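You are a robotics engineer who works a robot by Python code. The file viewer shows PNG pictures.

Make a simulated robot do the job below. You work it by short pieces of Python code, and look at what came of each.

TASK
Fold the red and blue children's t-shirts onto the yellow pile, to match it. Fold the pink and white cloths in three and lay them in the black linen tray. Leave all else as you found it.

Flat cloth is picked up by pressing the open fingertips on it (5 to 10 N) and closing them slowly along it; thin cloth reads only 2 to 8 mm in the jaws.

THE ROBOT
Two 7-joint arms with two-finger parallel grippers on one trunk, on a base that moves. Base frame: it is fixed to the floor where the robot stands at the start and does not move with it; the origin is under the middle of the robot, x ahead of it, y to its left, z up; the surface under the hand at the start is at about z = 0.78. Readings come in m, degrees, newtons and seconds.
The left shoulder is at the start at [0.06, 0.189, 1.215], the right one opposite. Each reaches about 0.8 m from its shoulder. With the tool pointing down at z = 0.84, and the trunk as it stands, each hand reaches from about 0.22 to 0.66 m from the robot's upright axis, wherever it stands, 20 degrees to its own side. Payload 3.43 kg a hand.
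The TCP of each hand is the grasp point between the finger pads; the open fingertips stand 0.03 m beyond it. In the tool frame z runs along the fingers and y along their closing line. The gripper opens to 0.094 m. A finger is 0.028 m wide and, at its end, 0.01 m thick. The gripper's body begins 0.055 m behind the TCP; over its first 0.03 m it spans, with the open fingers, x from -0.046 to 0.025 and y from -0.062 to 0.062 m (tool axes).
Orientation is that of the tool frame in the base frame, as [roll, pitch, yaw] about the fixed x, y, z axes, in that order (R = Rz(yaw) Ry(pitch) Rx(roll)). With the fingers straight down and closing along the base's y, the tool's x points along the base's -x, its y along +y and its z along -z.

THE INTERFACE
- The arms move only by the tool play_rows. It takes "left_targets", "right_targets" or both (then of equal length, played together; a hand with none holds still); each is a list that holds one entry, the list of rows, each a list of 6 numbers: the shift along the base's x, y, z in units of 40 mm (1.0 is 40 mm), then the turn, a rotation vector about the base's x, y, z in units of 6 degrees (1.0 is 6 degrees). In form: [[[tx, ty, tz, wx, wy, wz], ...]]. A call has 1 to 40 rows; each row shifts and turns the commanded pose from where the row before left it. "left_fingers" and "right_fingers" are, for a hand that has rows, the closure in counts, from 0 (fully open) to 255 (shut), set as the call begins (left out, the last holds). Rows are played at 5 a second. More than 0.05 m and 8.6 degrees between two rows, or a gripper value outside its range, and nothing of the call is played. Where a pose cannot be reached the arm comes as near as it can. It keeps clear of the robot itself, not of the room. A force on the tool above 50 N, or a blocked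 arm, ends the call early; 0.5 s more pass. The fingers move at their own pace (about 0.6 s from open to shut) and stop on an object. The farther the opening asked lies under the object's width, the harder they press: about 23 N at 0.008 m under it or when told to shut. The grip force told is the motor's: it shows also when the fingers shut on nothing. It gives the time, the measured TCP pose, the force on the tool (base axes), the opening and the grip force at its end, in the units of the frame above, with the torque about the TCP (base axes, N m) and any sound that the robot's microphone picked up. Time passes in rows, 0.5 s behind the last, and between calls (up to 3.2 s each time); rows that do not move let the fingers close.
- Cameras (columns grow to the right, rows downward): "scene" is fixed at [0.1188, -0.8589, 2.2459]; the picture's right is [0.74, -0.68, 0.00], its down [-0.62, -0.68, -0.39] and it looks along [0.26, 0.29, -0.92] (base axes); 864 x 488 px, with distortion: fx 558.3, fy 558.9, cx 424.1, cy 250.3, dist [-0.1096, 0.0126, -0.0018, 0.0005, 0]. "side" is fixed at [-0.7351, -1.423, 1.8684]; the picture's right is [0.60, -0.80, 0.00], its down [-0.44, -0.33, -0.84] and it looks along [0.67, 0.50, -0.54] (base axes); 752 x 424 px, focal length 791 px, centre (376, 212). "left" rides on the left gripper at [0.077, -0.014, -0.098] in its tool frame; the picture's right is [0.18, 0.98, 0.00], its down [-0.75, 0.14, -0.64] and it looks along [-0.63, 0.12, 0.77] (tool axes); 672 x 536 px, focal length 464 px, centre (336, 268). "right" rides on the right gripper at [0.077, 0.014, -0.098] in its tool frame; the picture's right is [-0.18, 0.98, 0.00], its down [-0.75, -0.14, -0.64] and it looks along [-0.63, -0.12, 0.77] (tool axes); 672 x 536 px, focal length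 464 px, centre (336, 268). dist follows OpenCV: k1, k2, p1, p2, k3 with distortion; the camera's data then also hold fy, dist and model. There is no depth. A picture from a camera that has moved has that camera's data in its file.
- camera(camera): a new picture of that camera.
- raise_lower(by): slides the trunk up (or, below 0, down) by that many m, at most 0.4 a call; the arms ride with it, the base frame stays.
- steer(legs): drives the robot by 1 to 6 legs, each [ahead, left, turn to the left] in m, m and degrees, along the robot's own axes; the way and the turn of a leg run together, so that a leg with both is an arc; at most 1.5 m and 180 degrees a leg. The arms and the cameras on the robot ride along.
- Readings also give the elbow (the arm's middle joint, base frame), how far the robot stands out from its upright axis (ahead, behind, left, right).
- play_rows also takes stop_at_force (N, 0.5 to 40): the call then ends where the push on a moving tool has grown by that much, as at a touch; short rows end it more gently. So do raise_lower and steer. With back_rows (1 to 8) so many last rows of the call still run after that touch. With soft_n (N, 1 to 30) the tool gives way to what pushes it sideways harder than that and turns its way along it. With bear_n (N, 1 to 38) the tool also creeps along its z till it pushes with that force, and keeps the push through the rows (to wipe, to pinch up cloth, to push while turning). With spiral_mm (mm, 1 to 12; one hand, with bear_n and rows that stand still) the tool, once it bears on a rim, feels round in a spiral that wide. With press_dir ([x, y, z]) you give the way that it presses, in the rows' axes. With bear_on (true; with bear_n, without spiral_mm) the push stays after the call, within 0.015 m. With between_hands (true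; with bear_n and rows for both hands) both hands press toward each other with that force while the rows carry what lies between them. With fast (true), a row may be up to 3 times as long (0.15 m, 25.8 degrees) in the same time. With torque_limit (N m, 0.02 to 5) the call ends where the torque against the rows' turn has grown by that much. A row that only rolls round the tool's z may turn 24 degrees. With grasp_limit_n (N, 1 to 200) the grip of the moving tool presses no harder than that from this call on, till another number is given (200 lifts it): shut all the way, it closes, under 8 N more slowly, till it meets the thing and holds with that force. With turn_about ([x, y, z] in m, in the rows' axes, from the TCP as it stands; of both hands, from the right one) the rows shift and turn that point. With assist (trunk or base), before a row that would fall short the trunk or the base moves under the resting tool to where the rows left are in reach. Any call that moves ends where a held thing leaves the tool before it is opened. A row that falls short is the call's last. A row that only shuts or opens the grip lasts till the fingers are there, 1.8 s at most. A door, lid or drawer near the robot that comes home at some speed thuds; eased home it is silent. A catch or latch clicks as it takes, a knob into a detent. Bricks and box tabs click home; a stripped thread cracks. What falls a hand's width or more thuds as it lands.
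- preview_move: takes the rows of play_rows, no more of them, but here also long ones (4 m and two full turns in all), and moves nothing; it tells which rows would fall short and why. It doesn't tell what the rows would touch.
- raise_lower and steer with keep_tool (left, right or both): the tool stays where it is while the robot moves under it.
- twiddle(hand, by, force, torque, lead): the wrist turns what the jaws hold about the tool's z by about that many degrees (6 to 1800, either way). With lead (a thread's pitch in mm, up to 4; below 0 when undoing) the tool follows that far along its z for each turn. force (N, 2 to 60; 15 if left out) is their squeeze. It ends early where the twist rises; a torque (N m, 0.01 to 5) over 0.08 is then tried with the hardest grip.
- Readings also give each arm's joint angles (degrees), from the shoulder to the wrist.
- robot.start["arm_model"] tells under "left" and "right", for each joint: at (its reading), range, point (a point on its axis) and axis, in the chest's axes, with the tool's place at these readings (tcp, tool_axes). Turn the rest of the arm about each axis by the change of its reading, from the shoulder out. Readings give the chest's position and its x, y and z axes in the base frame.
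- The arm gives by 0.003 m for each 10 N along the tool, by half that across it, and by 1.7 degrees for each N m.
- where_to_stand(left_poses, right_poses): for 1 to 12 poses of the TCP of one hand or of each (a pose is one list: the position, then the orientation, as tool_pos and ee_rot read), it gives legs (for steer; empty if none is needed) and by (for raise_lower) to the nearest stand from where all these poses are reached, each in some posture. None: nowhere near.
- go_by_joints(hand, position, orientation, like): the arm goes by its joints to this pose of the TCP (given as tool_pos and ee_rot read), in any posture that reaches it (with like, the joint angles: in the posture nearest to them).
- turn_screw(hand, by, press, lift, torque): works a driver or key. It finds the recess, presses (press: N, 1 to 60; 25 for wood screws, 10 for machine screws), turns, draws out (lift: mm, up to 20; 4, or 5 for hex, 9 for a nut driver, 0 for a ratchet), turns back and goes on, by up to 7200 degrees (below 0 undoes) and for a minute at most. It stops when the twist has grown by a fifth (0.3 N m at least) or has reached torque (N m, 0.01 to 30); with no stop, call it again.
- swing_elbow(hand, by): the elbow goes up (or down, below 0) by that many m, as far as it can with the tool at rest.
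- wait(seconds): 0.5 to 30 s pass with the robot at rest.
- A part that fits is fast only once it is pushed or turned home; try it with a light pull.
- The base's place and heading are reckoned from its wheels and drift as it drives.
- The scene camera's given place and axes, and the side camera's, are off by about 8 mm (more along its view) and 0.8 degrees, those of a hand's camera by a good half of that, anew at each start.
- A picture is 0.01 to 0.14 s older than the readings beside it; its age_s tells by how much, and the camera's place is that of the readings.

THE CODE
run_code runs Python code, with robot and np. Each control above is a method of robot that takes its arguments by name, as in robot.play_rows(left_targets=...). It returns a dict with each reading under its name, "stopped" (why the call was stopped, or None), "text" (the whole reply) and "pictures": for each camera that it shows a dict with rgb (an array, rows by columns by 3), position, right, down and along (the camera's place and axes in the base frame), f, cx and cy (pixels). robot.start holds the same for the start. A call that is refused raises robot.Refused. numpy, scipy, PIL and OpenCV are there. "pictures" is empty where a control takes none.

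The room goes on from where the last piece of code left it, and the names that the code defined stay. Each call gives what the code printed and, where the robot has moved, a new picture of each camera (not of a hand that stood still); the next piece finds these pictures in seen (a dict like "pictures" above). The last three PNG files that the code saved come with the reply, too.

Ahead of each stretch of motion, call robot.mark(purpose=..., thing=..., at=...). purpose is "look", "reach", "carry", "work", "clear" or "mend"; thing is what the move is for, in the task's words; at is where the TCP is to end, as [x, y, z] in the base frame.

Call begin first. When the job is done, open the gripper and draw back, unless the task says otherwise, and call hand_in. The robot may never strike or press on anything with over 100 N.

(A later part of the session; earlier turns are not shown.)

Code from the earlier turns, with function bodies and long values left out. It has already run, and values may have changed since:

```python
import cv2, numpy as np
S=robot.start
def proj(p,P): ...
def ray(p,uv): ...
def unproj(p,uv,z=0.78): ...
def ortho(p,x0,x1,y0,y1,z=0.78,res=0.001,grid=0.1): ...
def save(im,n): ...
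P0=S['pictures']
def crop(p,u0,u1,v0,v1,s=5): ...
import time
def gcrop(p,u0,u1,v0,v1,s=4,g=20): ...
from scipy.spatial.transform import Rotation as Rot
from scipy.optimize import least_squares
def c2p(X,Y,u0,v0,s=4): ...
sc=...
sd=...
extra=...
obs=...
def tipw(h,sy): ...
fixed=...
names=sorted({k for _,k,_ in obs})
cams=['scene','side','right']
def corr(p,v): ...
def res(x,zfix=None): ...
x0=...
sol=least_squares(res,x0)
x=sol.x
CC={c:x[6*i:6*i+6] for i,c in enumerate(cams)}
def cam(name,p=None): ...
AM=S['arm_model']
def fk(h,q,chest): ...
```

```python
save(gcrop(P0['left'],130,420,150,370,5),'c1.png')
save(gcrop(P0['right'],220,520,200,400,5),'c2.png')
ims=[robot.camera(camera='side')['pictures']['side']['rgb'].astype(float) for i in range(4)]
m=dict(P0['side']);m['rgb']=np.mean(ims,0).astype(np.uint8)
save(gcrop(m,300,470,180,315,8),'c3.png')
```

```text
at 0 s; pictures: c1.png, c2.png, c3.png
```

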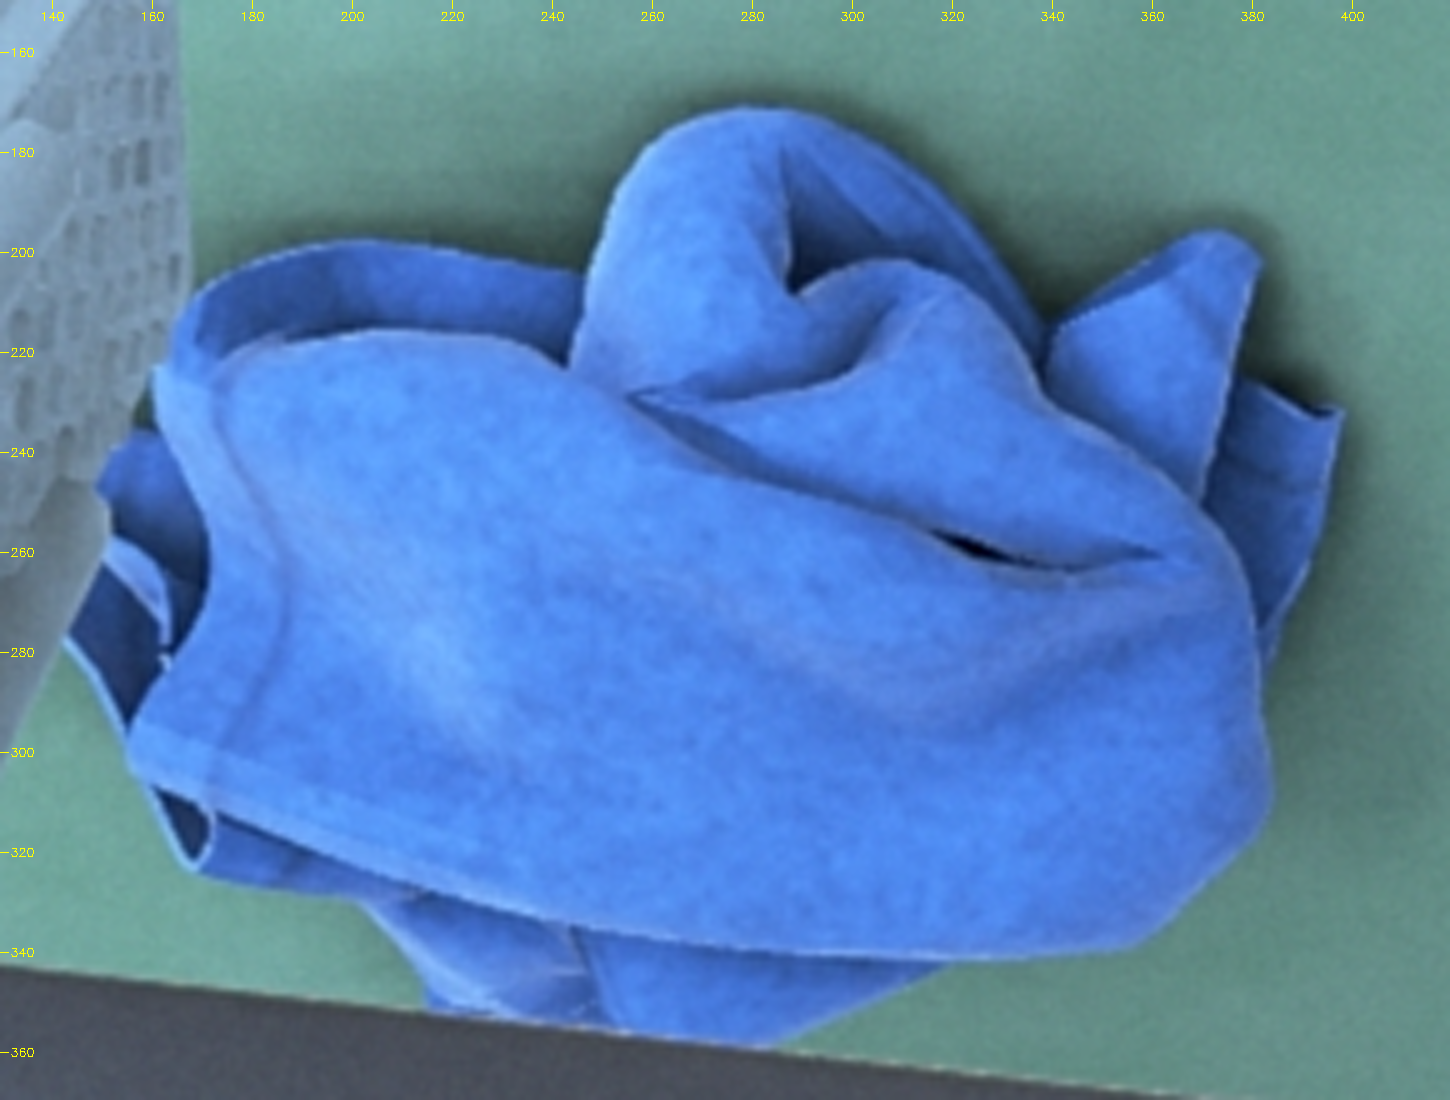

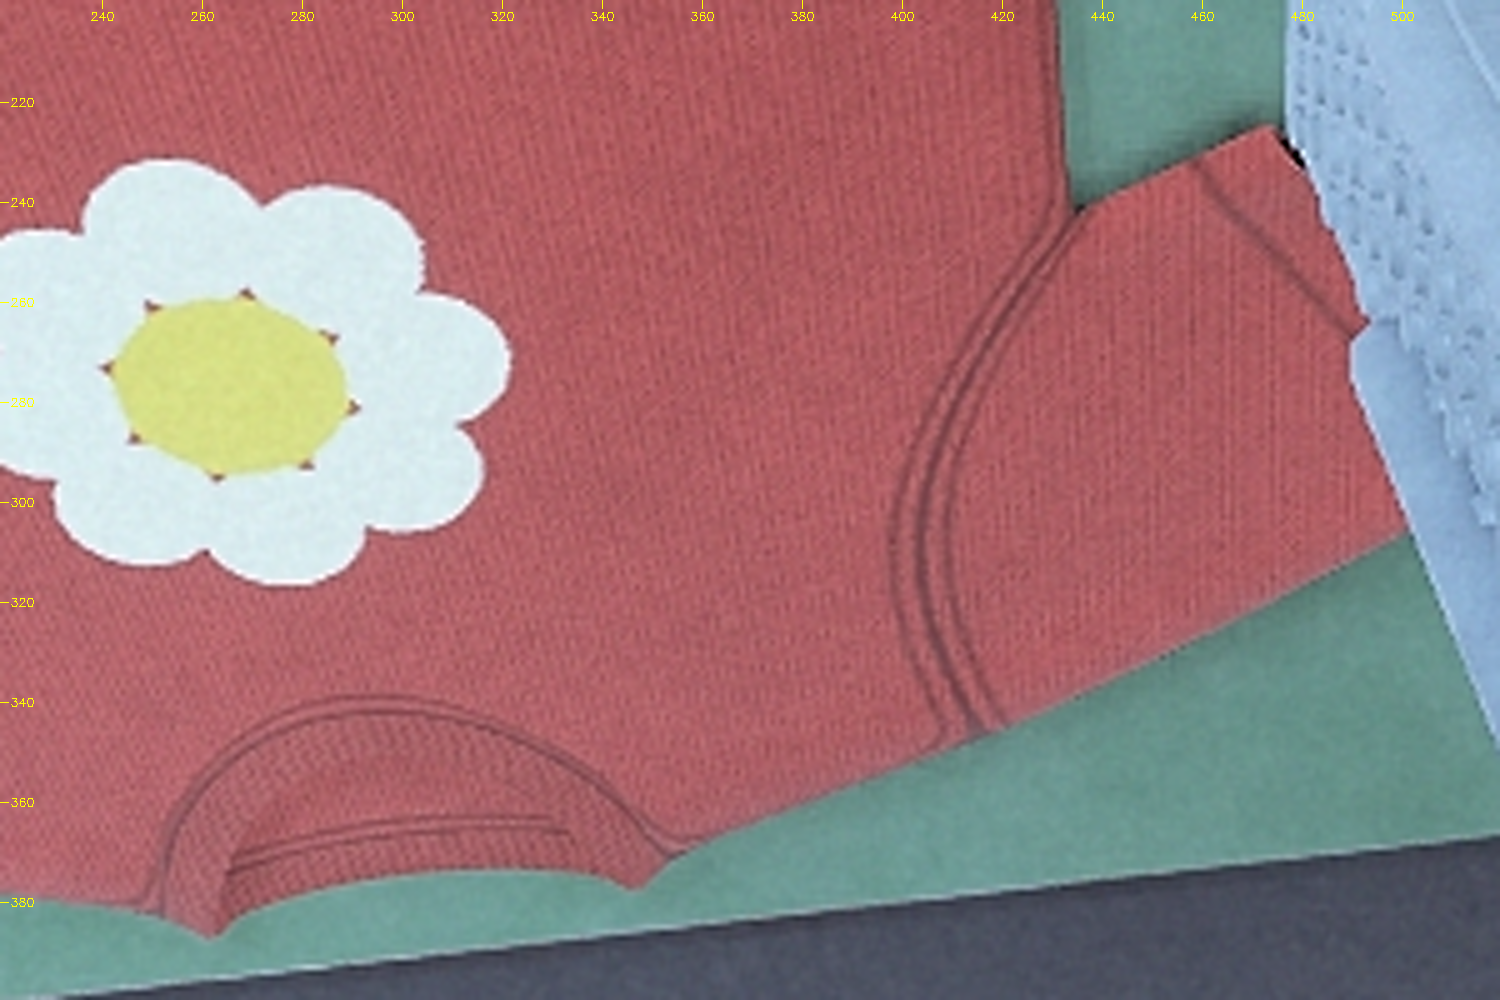

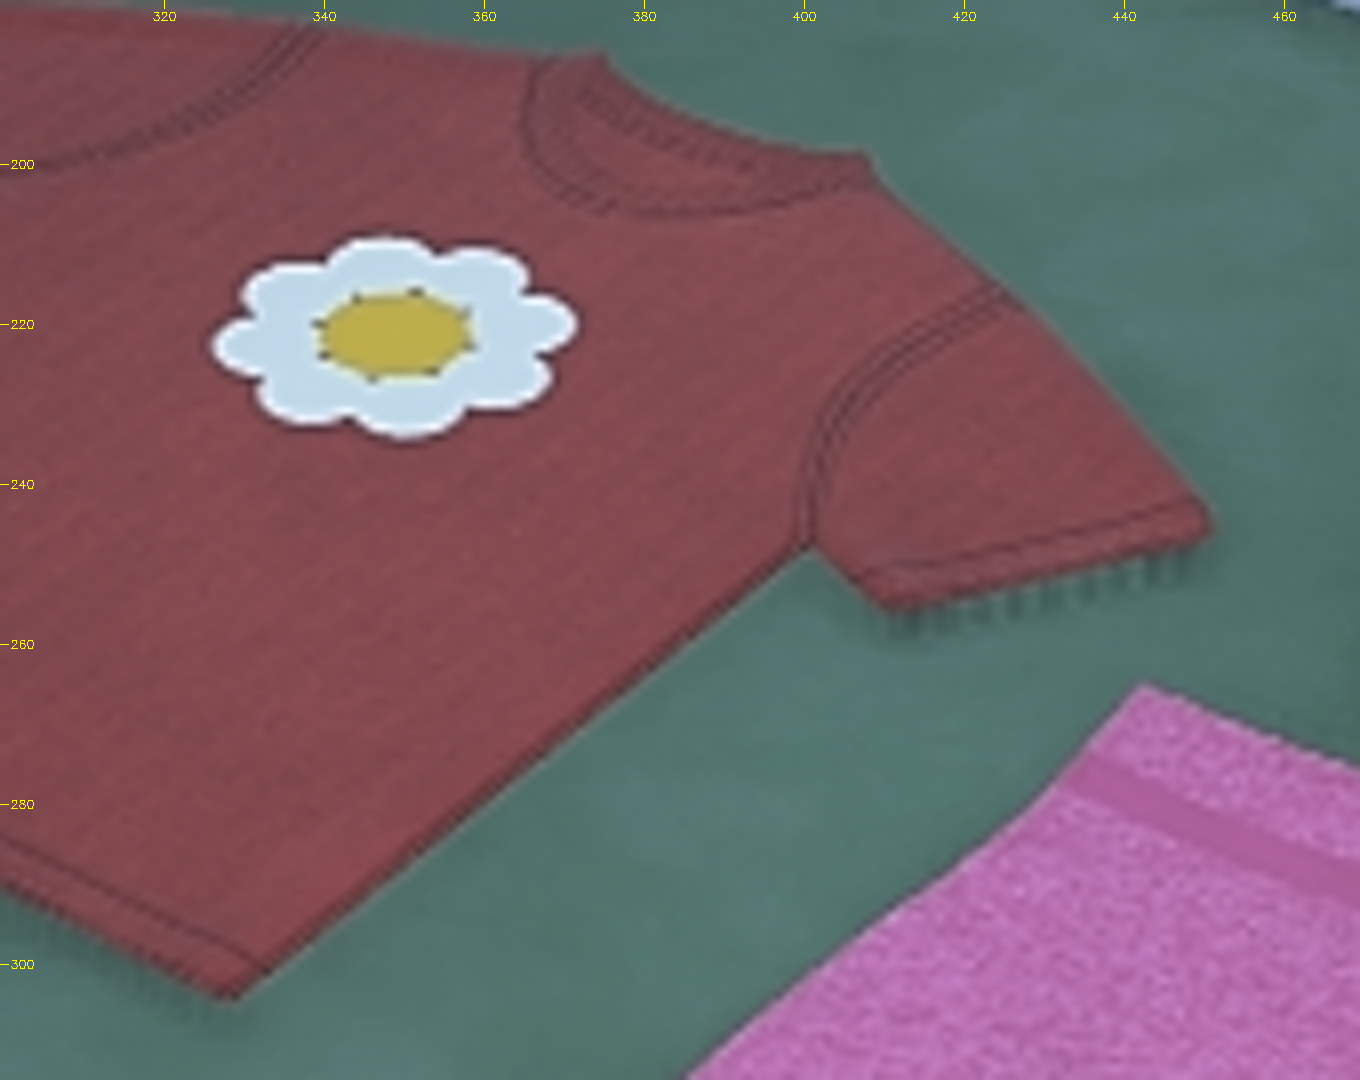

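```python
from scipy.spatial.transform import Slerp
R0=np.diag([-1.,1,-1])
def Rx(a): return Rot.from_euler('x',a,degrees=True).as_matrix()
def Ry(a): return Rot.from_euler('y',a,degrees=True).as_matrix()
def Rz(a): return Rot.from_euler('z',a,degrees=True).as_matrix()
def ori(yaw=0,lx=0,ly=0):
    # yaw about z from default; fingers lean toward +x by lx, toward +y by ly
    return Rx(ly)@Ry(-lx)@Rz(yaw)@R0
AX={h:np.array(AM[h]['axis'])/np.linalg.norm(AM[h]['axis'],axis=1)[:,None] for h in AM}
def rodr(a,t):
    K=np.array([[0,-a[2],a[1]],[a[2],0,-a[0]],[-a[1],a[0],0]]);return np.eye(3)+np.sin(t)*K+(1-np.cos(t))*K@K
def fkc(h,q):
    m=AM[h];R=np.eye(3);t=np.zeros(3);pts=[];axs=[]
    for i in range(7):
        p=np.array(m['point'][i]);pts.append(R@p+t);axs.append(R@AX[h][i])
        Ri=rodr(AX[h][i],np.radians(q[i]-m['at'][i]));t=t+R@(p-Ri@p);R=R@Ri
    return R@np.array(m['tcp'])+t,R@np.array(m['tool_axes']).T,np.array(pts),np.array(axs)
def ik(h,p,R,base,q0=None,it=60):
    # base=(x,y,heading,chest z)
    Rb=Rz(base[2]);pc=Rb.T@(np.array(p)-np.array([base[0],base[1],base[3]]));Rc=Rb.T@R
    lim=np.array(AM[h]['range']);lo=lim[:,0]+2;hi=lim[:,1]-2
    q=np.array(AM[h]['at'] if q0 is None else q0,float)
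    for _ in range(it):
        t,Rt,pts,axs=fkc(h,q)
        e=np.r_[pc-t,0.2*cv2.Rodrigues(Rc@Rt.T)[0].ravel()]
        if np.linalg.norm(e)<3e-4: break
        J=np.vstack([np.cross(axs,t-pts).T,0.2*axs.T])
        w=np.ones(7)
        for k in range(3):
            Jw=J*w;dq=w*(Jw.T@np.linalg.solve(Jw@Jw.T+2e-4*np.eye(6),e))
            bad=((q<=lo+1e-6)&(dq<0))|((q>=hi-1e-6)&(dq>0))
            if not bad.any(): break
            w[bad]=0
        dq=np.degrees(dq);dq*=min(1,20/max(np.abs(dq).max(),1e-9));q=np.clip(q+dq,lo,hi)
    t,Rt,pts,axs=fkc(h,q)
    return q,np.linalg.norm(e)
def spheres(h,q):
    t,R,pts,axs=fkc(h,q);out=[]
    for a,b,r,n in((1,2,.06,3),(2,3,.058,3),(3,4,.055,2),(4,5,.045,4),(5,6,.042,2)):
        for s in np.linspace(0,1,n+1)[1:]: out.append([*(pts[a]+(pts[b]-pts[a])*s),r,a])
    for v,r in(((-.01,.035,-.085),.04),((-.01,-.035,-.085),.04),((.085,0,-.10),.028),((0,0,-.02),.025),((0,0,.015),.018)): out.append([*(t+R@np.array(v)),r,6])
    out.append([*pts[1],.07,0])
    return np.array(out)
def clear(ql,qr):
    A=spheres('left',ql);B=spheres('right',qr)
    d=(np.linalg.norm(A[:,None,:3]-B[None,:,:3],axis=2)-A[:,None,3]-B[None,:,3]).min()
    C=np.vstack([A,B]);C=C[C[:,4]>=4]
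    lo=np.array([-.14,-.27,-.2]);hi=np.array([.14,.27,-.09])
    db=(np.linalg.norm(np.maximum(0,np.maximum(lo-C[:,:3],C[:,:3]-hi)),axis=1)-C[:,3]).min()
    return d,db
def check(PL,PR,base,ql=None,qr=None):
    worst=0;dm=1;dbm=1
    for (pl,Rl),(pr,Rr) in zip(PL,PR):
        ql,el=ik('left',pl,Rl,base,ql);qr,er=ik('right',pr,Rr,base,qr)
        d,db=clear(ql,qr);worst=max(worst,el,er);dm=min(dm,d);dbm=min(dbm,db)
    return round(worst,3),round(dm,3),round(dbm,3)
# planar reach map for leans
for lean in(-15,0,20,40):
    print('lean',lean)
    for dz in(0.1,0.05,0,-0.1,-0.2,-0.3,-0.4,-0.5,-0.6):
        s=''
        for dx in np.arange(0.15,0.85,0.05):
            q,e=ik('left',[dx,0.135,1.215+dz],ori(0,lean),(0,0,0,1.215))
            s+=' .' if e>0.002 else(' o' if clear(q,AM['right']['at'])[1]>0.01 else ' x')
        print('%5.2f'%dz,s)
print('      ',' '.join('%d'%((i+3)*5//10) for i in range(14)))
```

```text
lean -15
 0.10  . . . . . . . . . . . . . .
 0.05  . . . . . . . . . . . . . .
 0.00  . . . . . . . . . . . . . .
-0.10  . o o o . . . . . . . . . .
-0.20  x x o o o o o . . . . . . .
-0.30  x x o o o o o o . . . . . .
-0.40  o o o o o o o o . . . . . .
-0.50  o o o o o o o o . . . . . .
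-0.60  o o o o o o . . . . . . . .
lean 0
 0.10  . . . . . . . . . . . . . .
 0.05  . . . . . . . . . . . . . .
 0.00  . . . . . . . . . . . . . .
-0.10  . . o o o o o o . . . . . .
-0.20  . x x o o o o o o . . . . .
-0.30  x x x o o o o o o o . . . .
-0.40  x o o o o o o o o o . . . .
-0.50  o o o o o o o o o . . . . .
-0.60  o o o o o o o o . . . . . .
lean 20
 0.10  . . . . . . . . . . . . . .
 0.05  . . . o o o o o . . . . . .
 0.00  . . . o o o o o o o . . . .
-0.10  . . . o o o o o o o o . . .
-0.20  . . x o o o o o o o o o . .
-0.30  x x x o o o o o o o o o . .
-0.40  x x x o o o o o o o o . . .
-0.50  x x o o o o o o o o . . . .
-0.60  o o o o o o o o o . . . . .
lean 40
 0.10  . . . . o o o o o o o o . .
 0.05  . . . . . o o o o o o o . .
 0.00  . . . . . o o o o o o o o .
-0.10  . . . . o o o o o o o o o .
-0.20  x . x x o o o o o o o o o .
-0.30  x x x x o o o o o o o o o .
-0.40  x x x x o o o o o o o o . .
-0.50  x x x o o o o o o o o . . .
-0.60  o o o o o o o o o . . . . .
       1 2 2 3 3 4 4 5 5 6 6 7 7 8
at 0 s; pictures: none, as the robot has not moved
```

```python
def foldposes(side,c,xs,xh,yawS,yawH,l0=15,l1=-35,n=5):
    # side=-1: right flap
    Sv=[];Hm=[]
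    for a in np.linspace(0,np.pi,n):
        ly=-side*(l0+(l1-l0)*a/np.pi)
        Sv.append(([xs,c+side*(0.09+0.15*np.cos(a)),0.815+0.12*np.sin(a)],ori(yawS,0,ly)))
        Hm.append(([xh,c+side*(0.09+0.065*np.cos(a)),0.815+0.05*np.sin(a)],ori(yawH,0,ly)))
    return Sv,Hm
import itertools
t=time.time();out=[]
for side,hemhand in((-1,'left'),(1,'left')):
  out=[]
  for bx,by,hd in itertools.product((0.04,0.09,0.14),(-0.15,-0.05,0.05,0.15,0.25),(0,-20,-40)):
    Sv,Hm=foldposes(side,0,0.325,0.635,-90,-90,n=3)
    r=check(Hm,Sv,(bx,by,hd,1.215))
    if r[0]<0.003: out.append((min(r[1],r[2]+0.03),bx,by,hd,r))
  print(side);[print(o) for o in sorted(out,reverse=True)[:12]]
print(time.time()-t)
```

```text
-1
(np.float64(-0.043), 0.09, -0.05, -20, (np.float64(0.0), np.float64(-0.043), np.float64(-0.045)))
(np.float64(-0.054), 0.09, -0.05, -40, (np.float64(0.0), np.float64(-0.054), np.float64(-0.045)))
(np.float64(-0.056), 0.14, -0.05, -40, (np.float64(0.0), np.float64(-0.056), np.float64(-0.045)))
(np.float64(-0.077), 0.09, 0.05, -40, (np.float64(0.0), np.float64(-0.077), np.float64(-0.045)))
(np.float64(-0.09), 0.14, 0.05, -40, (np.float64(0.0), np.float64(-0.09), np.float64(-0.045)))
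1
2.988982677459717
at 0 s; pictures: none, as the robot has not moved
```

```python
def guess(h,p,R,base):
    Rb=Rz(base[2]);pc=Rb.T@(np.array(p)-np.array([base[0],base[1],base[3]]));Rc=Rb.T@R
    w=pc-0.205*Rc[:,2];s=1 if h=='left' else -1
    az=np.degrees(np.arctan2(w[1]-s*0.189,w[0]-0.058))
    r=np.hypot(w[1]-s*0.189,w[0]-0.058)
    q=np.array([np.clip(s*az,-125,125),10+90*r,25,110-70*r,0,30,0.])
    t,Rt,_,axs=fkc(h,q);a=axs[6]
    x0=Rt[:,0];x1=Rc[:,0]-a*(Rc[:,0]@a)
    q[6]=np.clip(np.degrees(np.arctan2(np.cross(x0,x1)@a,x0@x1)),-168,168)
    return q
def check(PL,PR,base,verbose=False):
    worst=0;dm=1;dbm=1;ql=guess('left',*PL[0],base);qr=guess('right',*PR[0],base)
    for (pl,Rl),(pr,Rr) in zip(PL,PR):
        ql,el=ik('left',pl,Rl,base,ql);qr,er=ik('right',pr,Rr,base,qr)
        d,db=clear(ql,qr);worst=max(worst,el,er);dm=min(dm,d);dbm=min(dbm,db)
        if verbose: print(np.round(ql),np.round(qr),np.round([el,er,d,db],3))
    return float(round(worst,3)),float(round(dm,3)),float(round(dbm,3))
for (l0,l1) in((0,0),(0,-25),(15,-35)):
 for side in(-1,1):
  out=[]
  for bx,by,hd in itertools.product((0.0,0.04,0.08,0.12),(-0.1,-0.05,0,0.05,0.1,0.15,0.2),(0,-20,-40)):
    Sv,Hm=foldposes(side,0,0.325,0.635,-90,-90,l0,l1,n=3)
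    r=check(Hm,Sv,(bx,by,hd,1.215))
    if r[0]<0.003: out.append((min(r[1],r[2]+0.03),bx,by,hd,r))
  print(l0,l1,side);[print(o) for o in sorted(out,reverse=True)[:5]]
```

```text
0 0 -1
(0.024, 0.12, 0.15, -40, (0.0, 0.024, 0.03))
(0.008, 0.08, 0.1, -40, (0.0, 0.008, 0.024))
(0.004, 0.12, 0.1, -40, (0.0, 0.004, -0.003))
(-0.009, 0.04, 0.05, -40, (0.0, -0.009, 0.017))
(-0.013, 0.08, 0.05, -40, (0.0, -0.013, -0.009))
0 0 1
(-0.013, 0.0, 0, -20, (0.0, -0.013, 0.005))
(-0.017, 0.0, 0.2, -40, (0.0, -0.017, 0.018))
(-0.018, 0.04, 0.2, -40, (0.0, -0.018, -0.003))
(-0.02, 0.08, 0.2, -20, (0.0, -0.02, 0.027))
(-0.023, 0.12, 0.2, -20, (0.0, -0.023, -0.007))
0 -25 -1
(-0.006999999999999999, 0.12, 0.15, -40, (0.0, 0.025, -0.037))
(-0.012, 0.08, 0.1, -40, (0.0, -0.012, -0.039))
(-0.029, 0.04, -0.05, -20, (0.0, -0.029, -0.005))
(-0.034, 0.04, 0.05, -40, (0.0, -0.034, -0.043))
(-0.041, 0.08, 0.05, -40, (0.0, -0.041, -0.045))
0 -25 1
(-0.021, 0.12, -0.1, 0, (0.0, -0.021, -0.01))
(-0.035, 0.12, -0.05, 0, (0.0, -0.035, -0.01))
(-0.036, 0.08, -0.05, -20, (0.0, -0.036, -0.045))
(-0.041, 0.0, 0.05, -40, (0.001, -0.041, -0.045))
(-0.045, 0.08, 0.05, -20, (0.002, -0.045, -0.03))
15 -35 -1
(-0.036, 0.12, -0.1, -40, (0.002, -0.036, -0.045))
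(-0.049, 0.08, -0.05, -40, (0.0, -0.049, -0.045))
(-0.052, 0.04, 0, -40, (0.001, -0.052, -0.045))
(-0.059, 0.12, -0.05, -40, (0.0, -0.059, -0.045))
(-0.076, 0.08, 0, -40, (0.0, -0.076, -0.045))
15 -35 1
at 0 s; pictures: none, as the robot has not moved
```

```python
def frame(cx,cy,psi):
    R=Rz(psi)
    return lambda u,v,z=0: np.array([cx,cy,0])+R@np.array([u,v,0])+[0,0,z]
def tool(ang,lean=0,side=0):
    # camera side faces ang+180; closing line is across ang; fingers lean toward ang
    return Rz(ang)@Rx(side)@Ry(-lean)@R0
# shirt frame: u from collar(-0.22) to hem(+0.22); robot stands on the v<0 side, looking along +v
def sidefold(F,psi,side,l0,l1,n=3):
    Sv=[];Hm=[]
    for a in np.linspace(0,np.pi,n):
        l=l0+(l1-l0)*a/np.pi
        Sv.append((F(-0.10,side*(0.09+0.15*np.cos(a)),0.81+0.12*np.sin(a)),tool(psi+90,l)))
        Hm.append((F(0.195,side*(0.09+0.065*np.cos(a)),0.81+0.05*np.sin(a)),tool(psi+90,l)))
    return Sv,Hm
def colx(b):
    c=np.array([[-0.23,.09],[-0.23,-.09],[-0.08,.09],[-0.08,-.09]])@Rz(b[2])[:2,:2].T
    return b[0]+c[:,0].max()
for psi in(-30,-45):
  F=frame(0.46,-0.33,psi)
  for side,l0,l1 in((-1,25,0),(1,10,35)):
    out=[]
    for bx,by,hd in itertools.product((-0.1,-0.05,0.0,0.05,0.1,0.15),np.arange(-0.8,-0.4,0.05),(15,30,45)):
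        b=(bx,by,hd,1.215)
        if colx(b)>0.12: continue
        Sv,Hm=sidefold(F,psi,side,l0,l1)
        r=check(Sv,Hm,b)
        if r[0]<0.002 and r[1]>0.01 and r[2]>0.0: out.append((bx,round(by,2),hd,r))
    print(psi,side,len(out));[print('  ',o) for o in sorted(out,key=lambda o:-min(o[3][1],o[3][2]+.02))[:8]]
```

```text
-30 -1 3
   (0.05, np.float64(-0.7), 45, (0.0, 0.112, 0.016))
   (0.0, np.float64(-0.65), 45, (0.001, 0.069, 0.011))
   (0.0, np.float64(-0.6), 30, (0.0, 0.067, 0.008))
-30 1 3
   (0.1, np.float64(-0.55), 45, (0.0, 0.099, 0.013))
   (0.05, np.float64(-0.45), 30, (0.0, 0.067, 0.01))
   (0.1, np.float64(-0.5), 30, (0.0, 0.092, 0.001))
-45 -1 2
   (-0.05, np.float64(-0.55), 30, (0.0, 0.093, 0.009))
   (0.1, np.float64(-0.7), 45, (0.0, 0.156, 0.008))
-45 1 1
   (0.05, np.float64(-0.45), 30, (0.0, 0.101, 0.016))
at 0 s; pictures: none, as the robot has not moved
```

```python
c=-0.33
res_=[]
t=time.time()
for farlean0,farlean1,near0,near1 in((30,35,0,0),(25,40,10,-15),(30,35,20,0)):
  out=[]
  for bx,by,hd in itertools.product((0.0,0.04,0.08,0.12),np.arange(-0.05,0.3,0.05),(-20,-30,-40,-50)):
    b=(bx,c+by,hd,1.215)
    if colx(b)>0.12: continue
    Sv=[];Hm=[]
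    for a in np.linspace(0,np.pi,3):
        f=a/np.pi
        Sv.append(([0.335,c-(0.09+0.15*np.cos(a)),0.81+0.12*np.sin(a)],tool(-90,-(near0+(near1-near0)*f))))
        Hm.append(([0.635,c-(0.09+0.065*np.cos(a)),0.81+0.05*np.sin(a)],tool(-55,farlean0+(farlean1-farlean0)*f)))
    r=check(Hm,Sv,b)
    if r[0]<0.002 and r[1]>0.0 and r[2]>0.0: out.append((bx,round(by,2),hd,r))
  print(farlean0,farlean1,near0,near1,len(out));[print('  ',o) for o in sorted(out,key=lambda o:-min(o[3][1],o[3][2]+.02))[:6]]
print(time.time()-t)
```

```text
30 35 0 0 41
   (0.08, np.float64(0.25), -40, (0.0, 0.064, 0.128))
   (0.08, np.float64(0.25), -50, (0.0, 0.064, 0.112))
   (0.04, np.float64(0.25), -50, (0.0, 0.063, 0.125))
   (0.12, np.float64(0.25), -40, (0.0, 0.06, 0.102))
   (0.0, np.float64(0.2), -50, (0.0, 0.051, 0.105))
   (0.04, np.float64(0.2), -40, (0.0, 0.047, 0.115))
25 40 10 -15 14
   (0.12, np.float64(0.25), -40, (0.0, 0.075, 0.049))
   (0.12, np.float64(0.2), -40, (0.0, 0.062, 0.026))
   (0.08, np.float64(0.25), -50, (0.0, 0.041, 0.065))
   (0.08, np.float64(0.2), -30, (0.001, 0.026, 0.065))
   (0.08, np.float64(0.2), -40, (0.0, 0.026, 0.052))
   (0.04, np.float64(0.2), -50, (0.0, 0.022, 0.051))
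30 35 20 0 31
   (0.12, np.float64(0.25), -40, (0.0, 0.068, 0.101))
   (0.08, np.float64(0.25), -40, (0.0, 0.06, 0.132))
   (0.12, np.float64(0.2), -20, (0.0, 0.058, 0.065))
   (0.12, np.float64(0.2), -30, (0.0, 0.053, 0.071))
   (0.12, np.float64(0.15), -40, (0.0, 0.049, 0.037))
   (0.08, np.float64(0.2), -30, (0.0, 0.045, 0.105))
5.442449569702148
at 0 s; pictures: none, as the robot has not moved
```

```python
ST=dict(S)
def upd(r):
    for k,v in r.items():
        if k not in('pictures','text'): ST[k]=v
    return r
def pose(h): return np.array(ST[h+'_tool_pos'],float),Rot.from_euler('xyz',ST[h+'_ee_rot'],degrees=True).as_matrix()
def base(): return (*ST['robot x, y, heading'],ST['chest position'][2])
def cnt(w): return int(round(255*(1-w/0.094)))
def show(r=None):
    if r is not None and r.get('stopped'): print('STOPPED',r['stopped'])
    for h in('left','right'):
        print(h,ST[h+'_tool_pos'],ST[h+'_ee_rot'],'F',ST[h+'_force'],'w',ST[h+'_gripper_width'],ST[h+'_grip_force'],'q',ST[h+'_joint angles'])
    print('base',base(),'t',ST['time_s'])
from scipy.interpolate import PchipInterpolator
def plan(paths,v=0.16,w=30,n=None,ease=0.25):
    # paths: {hand:[(pos,R),...]} equal length; smooth curve through the via points from the present pose
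    W={h:[pose(h)]+[(np.array(p,float),R) for p,R in L] for h,L in paths.items()}
    m=len(next(iter(W.values())));T=[0]
    for i in range(1,m):
        T.append(T[-1]+max(0.02,max(max(np.linalg.norm(L[i][0]-L[i-1][0])/v,np.degrees(Rot.from_matrix(L[i][1]@L[i-1][1].T).magnitude())/w) for L in W.values())))
    T=np.array(T);N=n or max(2,int(np.ceil((T[-1]+0.4)*5)))
    while True:
        e=min(0.5,max(2.0/N,0.0)) if ease else 0
        tt=np.linspace(0,1,2001);vel=np.clip(np.minimum(tt,1-tt)/e,0,1) if e else np.ones_like(tt)
        s=np.cumsum(vel);s=(s-s[0])/(s[-1]-s[0]);ts=np.clip(np.interp(np.linspace(0,1,N+1),tt,s)*T[-1],0,T[-1])
        rows={};ok=True
        for h,L in W.items():
            P=PchipInterpolator(T,np.array([p for p,_ in L]))(ts);Rs=Slerp(T,Rot.from_matrix([R for _,R in L]))(ts)
            dP=np.diff(P,axis=0);dR=np.degrees((Rs[1:]*Rs[:-1].inv()).as_rotvec())
            if np.linalg.norm(dP,axis=1).max()>0.049 or np.linalg.norm(dR,axis=1).max()>8.4: ok=False
            rows[h]=np.c_[dP/0.04,dR/6].tolist()
        if ok: return rows
        N+=1
def pv(paths,**k):
    rows=plan(paths,**k);N=len(next(iter(rows.values())))
    if N>40: rows=plan(paths,n=40)
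    t=robot.preview_move(**{h+'_targets':[r] for h,r in rows.items()})['text'];print('preview',N,t);return t
def play(rows,fing=None,**k):
    N=len(next(iter(rows.values())));r=None
    for i in range(0,N,40):
        a={h+'_targets':[x[i:i+40]] for h,x in rows.items()}
        for h,f in (fing or {}).items(): a[h+'_fingers']=f
        r=upd(robot.play_rows(**a,**k))
        if r['stopped']: print('STOPPED',r['stopped']);break
    return r
def go(paths,fing=None,v=0.16,w=30,n=None,safe=True,**k):
    rows=plan(paths,v=v,w=w,n=n)
    if safe and len(next(iter(rows.values())))<=40:
        t=robot.preview_move(**{h+'_targets':[r] for h,r in rows.items()})['text']
        if 'every row is in reach' not in t: raise Exception(t)
    return play(rows,fing,**k)
def steer_to(x,y,hd,**k):
    b=base();d=np.array([x-b[0],y-b[1],0]);dt=hd-b[2];th=np.radians(dt)
    loc=Rz(b[2]+dt/2).T@d
    if abs(th)>1e-4: loc*= (th/2)/np.sin(th/2)
    return upd(robot.steer(legs=[[float(loc[0]),float(loc[1]),float(dt)]],**k))
robot.mark(purpose='reach',thing='red t-shirt',at=[0.25,-0.248,0.815])
r=steer_to(-0.09,-0.375,0);show(r)
r=go({'left':[([0.25,-0.248,0.875],tool(0))],'right':[([0.25,-0.503,0.875],tool(0))]},{'left':cnt(0.05),'right':cnt(0.05)})
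show(r);print(r['text'])
```

```text
left [0.3362, -0.2895, 0.9995] [-180.0, -0.7, 179.5] F [-0.3, -0.4, 0.1] w 0.094 0.1 q [-13.8, 29.9, 20.7, 101.0, 0.3, 28.9, 13.5]
right [0.2181, -0.6567, 1.0412] [-179.9, 0.3, 179.8] F [-0.4, 0.1, 0.0] w 0.094 0.1 q [17.9, -0.9, 38.5, 117.9, 0.2, 24.1, -18.3]
base (-0.0964, -0.386, -0.5, 1.2152) t 2.5
left [0.2486, -0.2486, 0.8763] [179.9, -0.1, 180.0] F [-0.2, 0.2, -0.1] w 0.0503 0.0 q [-10.1, 37.7, 35.5, 108.3, 2.3, -1.6, 8.2]
right [0.2487, -0.5043, 0.8751] [180.0, -0.1, -179.8] F [0.1, 0.1, -0.1] w 0.0501 0.1 q [-14.2, 28.7, 51.3, 96.0, -0.2, 4.2, 13.9]
base (-0.0963, -0.3862, -0.5, 1.2149) t 5.7
time_s: 5.7
left_tool_pos: [0.2486, -0.2486, 0.8763]
left_ee_rot: [179.9, -0.1, 180.0]
left_force: [-0.2, 0.2, -0.1]
left_torque: [-0.03, -0.03, 0.0]
left_gripper_width: 0.0503
left_grip_force: 0.0
left_joint angles: [-10.1, 37.7, 35.5, 108.3, 2.3, -1.6, 8.2]
left_elbow: [0.2211, -0.244, 1.3531]
right_tool_pos: [0.2487, -0.5043, 0.8751]
right_ee_rot: [180.0, -0.1, -179.8]
right_force: [0.1, 0.1, -0.1]
right_torque: [-0.02, 0.02, 0.0]
right_gripper_width: 0.0501
right_grip_force: 0.1
right_joint angles: [-14.2, 28.7, 51.3, 96.0, -0.2, 4.2, 13.9]
right_elbow: [0.1951, -0.5169, 1.3479]
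left joints allow a turn about the tool's z of: [340.0, -320.0]
right joints allow a turn about the tool's z of: [320.0, -350.0]
trunk travel left (down, up): [-0.787, 0.203]
robot x, y, heading: [-0.0963, -0.3862, -0.5]
stands out: [0.4, 0.23, 0.26, 0.27]
chest position: [-0.0935, -0.3849, 1.2149]
chest axes: [[1.0, -0.0069, -0.0016], [0.0069, 1.0, 0.0], [0.0016, 0.0, 1.0]]
at 6 s; pictures: scene, right, left, side
```

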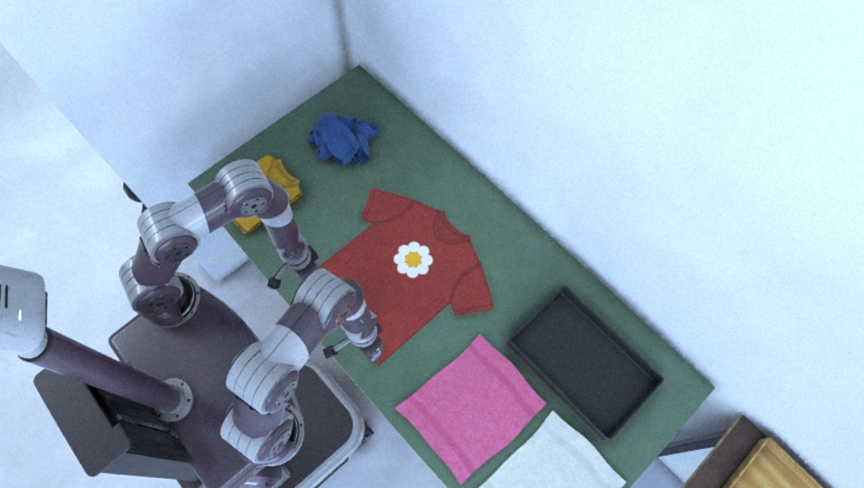

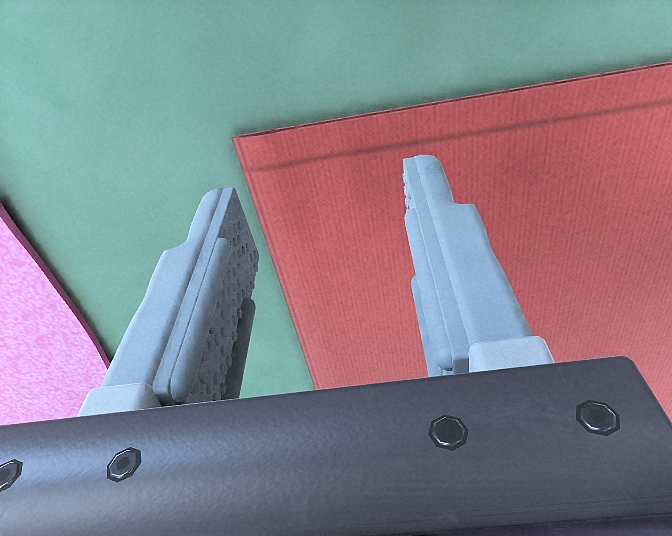

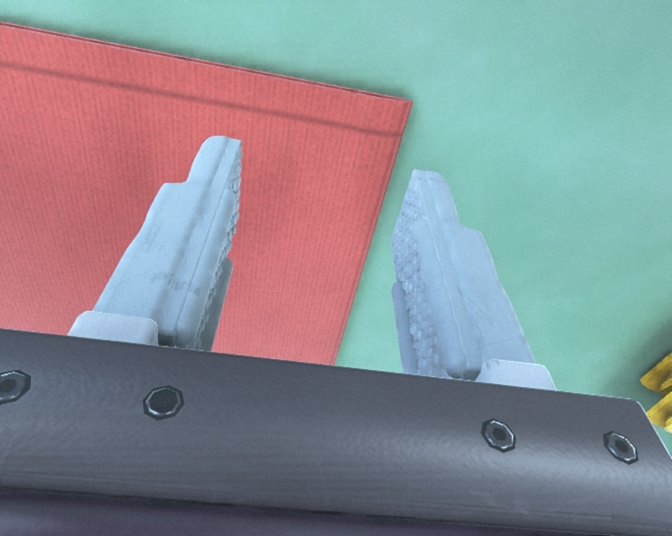

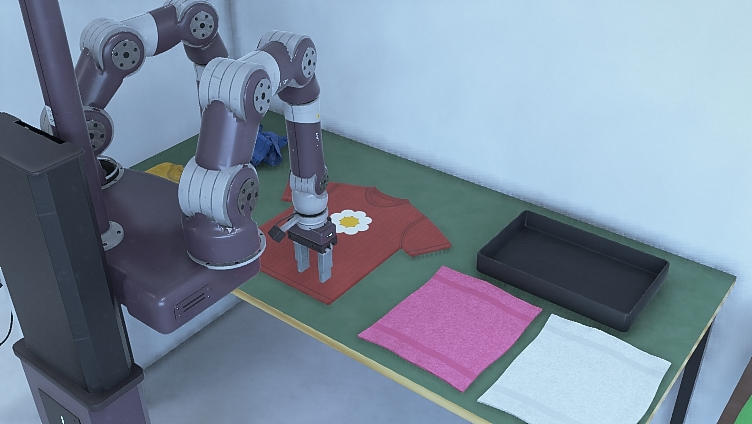

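```python
def drawtips(p,h,w,im,u0=0,v0=0,s=1,st=None):
    st=st or ST
    t=np.array(st[h+'_tool_pos']);R=Rot.from_euler('xyz',st[h+'_ee_rot'],degrees=True).as_matrix()
    for sy in(-1,1):
        Q=np.array([[.014,sy*w/2,.03],[.014,sy*(w/2+.01),.03],[-.014,sy*(w/2+.01),.03],[-.014,sy*w/2,.03]])@R.T+t
        uv=(proj(p,Q)-[u0,v0]+0.5)*s
        cv2.polylines(im,[uv.astype(np.int32)],True,(255,255,0),1)
    return im
A=drawtips(seen['left'],'left',0.0503,gcrop(seen['left'],160,500,70,290,4),160,70,4)
B=drawtips(seen['right'],'right',0.0501,gcrop(seen['right'],160,500,90,310,4),160,90,4)
save(A,'c1.png');save(B,'c2.png')
print(unproj(seen['left'],[(412.5,100.5),(0,22),(336,365)],0.785))
print(unproj(seen['right'],[(232.5,137),(671,63),(314,388)],0.785))
```

```text
[[ 0.23404753 -0.21974027  0.785     ]
 [ 0.23393964 -0.37681994  0.785     ]
 [ 0.40609564 -0.21934701  0.785     ]]
[[ 0.24639505 -0.54838038  0.785     ]
 [ 0.24810597 -0.37318496  0.785     ]
 [ 0.42544648 -0.55149206  0.785     ]]
at 6 s; pictures: c1.png, c2.png
```

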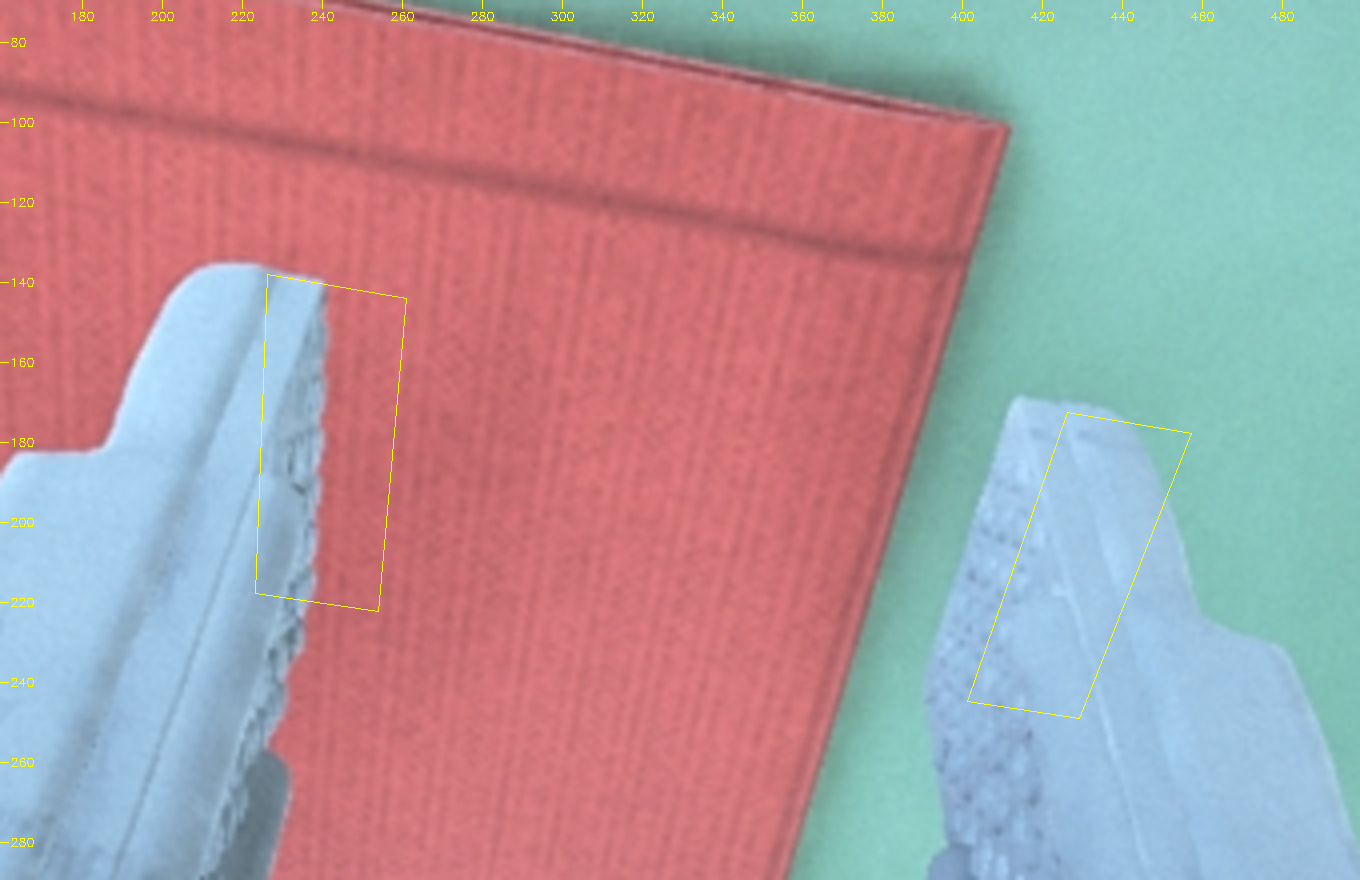

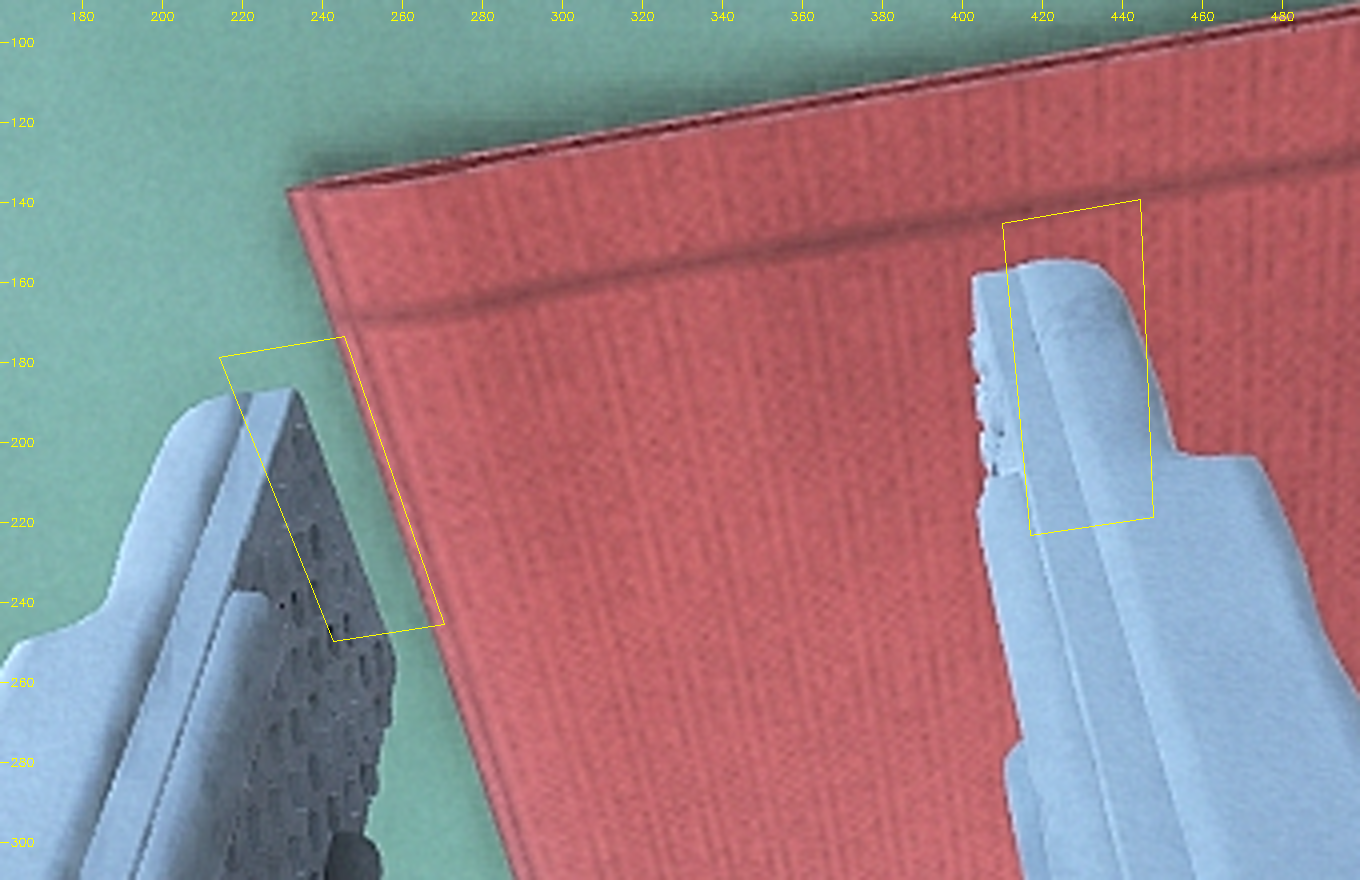

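```python
def toolcam(p,h,st):
    t=np.array(st[h+'_tool_pos']);R=Rot.from_euler('xyz',st[h+'_ee_rot'],degrees=True).as_matrix()
    q=dict(p);q['position']=R.T@(p['position']-t)
    for a in('right','down','along'): q[a]=R.T@p[a]
    return q
TC={h:toolcam(P0[h],h,S) for h in('left','right')}
fo={'left':[(.0503,-1,1,(240.5,139.5)),(.0503,1,1,(413.5,168.5)),(.0503,1,-1,(390.5,238)),(.094,-1,1,(162,127)),(.094,1,1,(484,181)),(.094,1,-1,(453,247))],
'right':[(.0501,-1,1,(233,186.5)),(.0501,-1,-1,(258,255)),(.0501,1,1,(403,157.5)),(.094,-1,1,(163,198)),(.094,-1,-1,(196,263)),(.094,1,1,(479,147))]}
def rs(x):
    r=[]
    for i,h in enumerate(('left','right')):
        v=x[6*i:6*i+6];q=corr(TC[h],v)
        for w,sy,sx,uv in fo[h]: r+=list((proj(q,[sx*(.014+x[13]),sy*(w/2+x[12]),.03])[0]-uv)/1.2)
        r+=list(v[:3]/0.004)+list(v[3:]/np.radians(0.45))
    return np.r_[r,x[12]/0.001,x[13]/0.001]
so=least_squares(rs,np.zeros(14));print(np.round(so.x[:12].reshape(2,6)*[1000,1000,1000,57.3,57.3,57.3],2),so.x[12:],so.cost)
HC={'left':so.x[:6],'right':so.x[6:12]}
def hcorr(p,h):
    # correction given in the tool frame; the tool frame follows from the told camera axes
    A=np.array([p['right'],p['down'],p['along']]).T;B=np.array([TC[h]['right'],TC[h]['down'],TC[h]['along']]).T
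    R=A@np.linalg.inv(B)
    return corr(p,np.r_[R@HC[h][:3],R@HC[h][3:]])
def cam(name,p=None):
    if p is None: p=robot.camera(camera=name)['pictures'][name]
    return corr(p,CC[name]) if name in('scene','side') else hcorr(p,name)
L=cam('left',seen['left']);Rr=cam('right',seen['right'])
for z in(0.782,0.785):
  print(unproj(L,[(412.5,100.5),(0,22),(336,365)],z))
  print(unproj(Rr,[(232.5,137),(671,63),(314,388)],z))
```

```text
[[-1.72  4.76  2.13 -0.26 -0.18  0.13]
 [ 1.11  2.92  3.89 -0.12  0.1  -0.25]] [ 0.00056951 -0.00083247] 6.1703790426979515
[[ 0.23688965 -0.21398149  0.782     ]
 [ 0.23618096 -0.37168779  0.782     ]
 [ 0.41078916 -0.21386052  0.782     ]]
[[ 0.24472718 -0.54438039  0.782     ]
 [ 0.24582478 -0.37000893  0.782     ]
 [ 0.42225787 -0.54659659  0.782     ]]
[[ 0.23590309 -0.21468313  0.785     ]
 [ 0.2352056  -0.369895    0.785     ]
 [ 0.40705204 -0.21456407  0.785     ]]
[[ 0.24354952 -0.54345447  0.785     ]
 [ 0.24462947 -0.37188612  0.785     ]
 [ 0.41822631 -0.54563504  0.785     ]]
at 6 s; pictures: none, as the robot has not moved
```

```python
robot.mark(purpose='reach',thing='red t-shirt',at=[0.243,-0.2525,0.812])
r=go({'left':[([0.243,-0.2525,0.823],tool(0))],'right':[([0.251,-0.506,0.823],tool(0))]},v=0.1);show(r)
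Z=[[0]*6]
r=play({'left':Z*4,'right':Z*4},bear_n=7);show(r);print(r['text'])
```

```text
left [0.2426, -0.2529, 0.8224] [-179.9, 0.2, -179.9] F [0.3, 0.0, 0.0] w 0.0503 0.0 q [-11.1, 47.3, 38.2, 101.3, -0.7, -7.1, 12.3]
right [0.2507, -0.5057, 0.8234] [180.0, -0.1, -179.8] F [0.0, 0.3, 0.2] w 0.0501 0.1 q [-13.8, 38.9, 52.7, 87.9, -0.7, 0.5, 14.0]
base (-0.0963, -0.3862, -0.5, 1.2149) t 7.1
left [0.2427, -0.253, 0.8142] [-179.9, 0.2, -179.9] F [-0.1, 0.1, 0.2] w 0.0503 0.0 q [-11.1, 48.9, 38.4, 100.0, -0.7, -7.5, 12.3]
right [0.2513, -0.5058, 0.8149] [-180.0, -0.1, -180.0] F [-0.3, 0.4, 0.4] w 0.0501 0.0 q [-13.8, 40.6, 53.0, 86.3, -0.9, 0.1, 14.2]
base (-0.0963, -0.3862, -0.5, 1.2149) t 8.4
time_s: 8.4
left_tool_pos: [0.2427, -0.253, 0.8142]
left_ee_rot: [-179.9, 0.2, -179.9]
left_force: [-0.1, 0.1, 0.2]
left_mean force: [0.15, -0.16, 0.01]
left_torque: [0.0, -0.01, 0.0]
left_gripper_width: 0.0503
left_grip_force: 0.0
left_joint angles: [-11.1, 48.9, 38.4, 100.0, -0.7, -7.5, 12.3]
left_elbow: [0.24, -0.2519, 1.2928]
right_tool_pos: [0.2513, -0.5058, 0.8149]
right_ee_rot: [-180.0, -0.1, -180.0]
right_force: [-0.3, 0.4, 0.4]
right_mean force: [0.07, 0.22, -0.06]
right_torque: [-0.04, -0.04, 0.0]
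right_gripper_width: 0.0501
right_grip_force: 0.0
right_joint angles: [-13.8, 40.6, 53.0, 86.3, -0.9, 0.1, 14.2]
right_elbow: [0.2162, -0.5142, 1.2921]
left joints allow a turn about the tool's z of: [340.0, -160.0]
right joints allow a turn about the tool's z of: [320.0, -350.0]
trunk travel left (down, up): [-0.787, 0.203]
robot x, y, heading: [-0.0963, -0.3862, -0.5]
stands out: [0.41, 0.23, 0.27, 0.27]
chest position: [-0.0933, -0.385, 1.2149]
chest axes: [[1.0, -0.0069, -0.0017], [0.0069, 1.0, 0.0], [0.0017, 0.0, 1.0]]
at 8 s; pictures: scene, right, left, side
```

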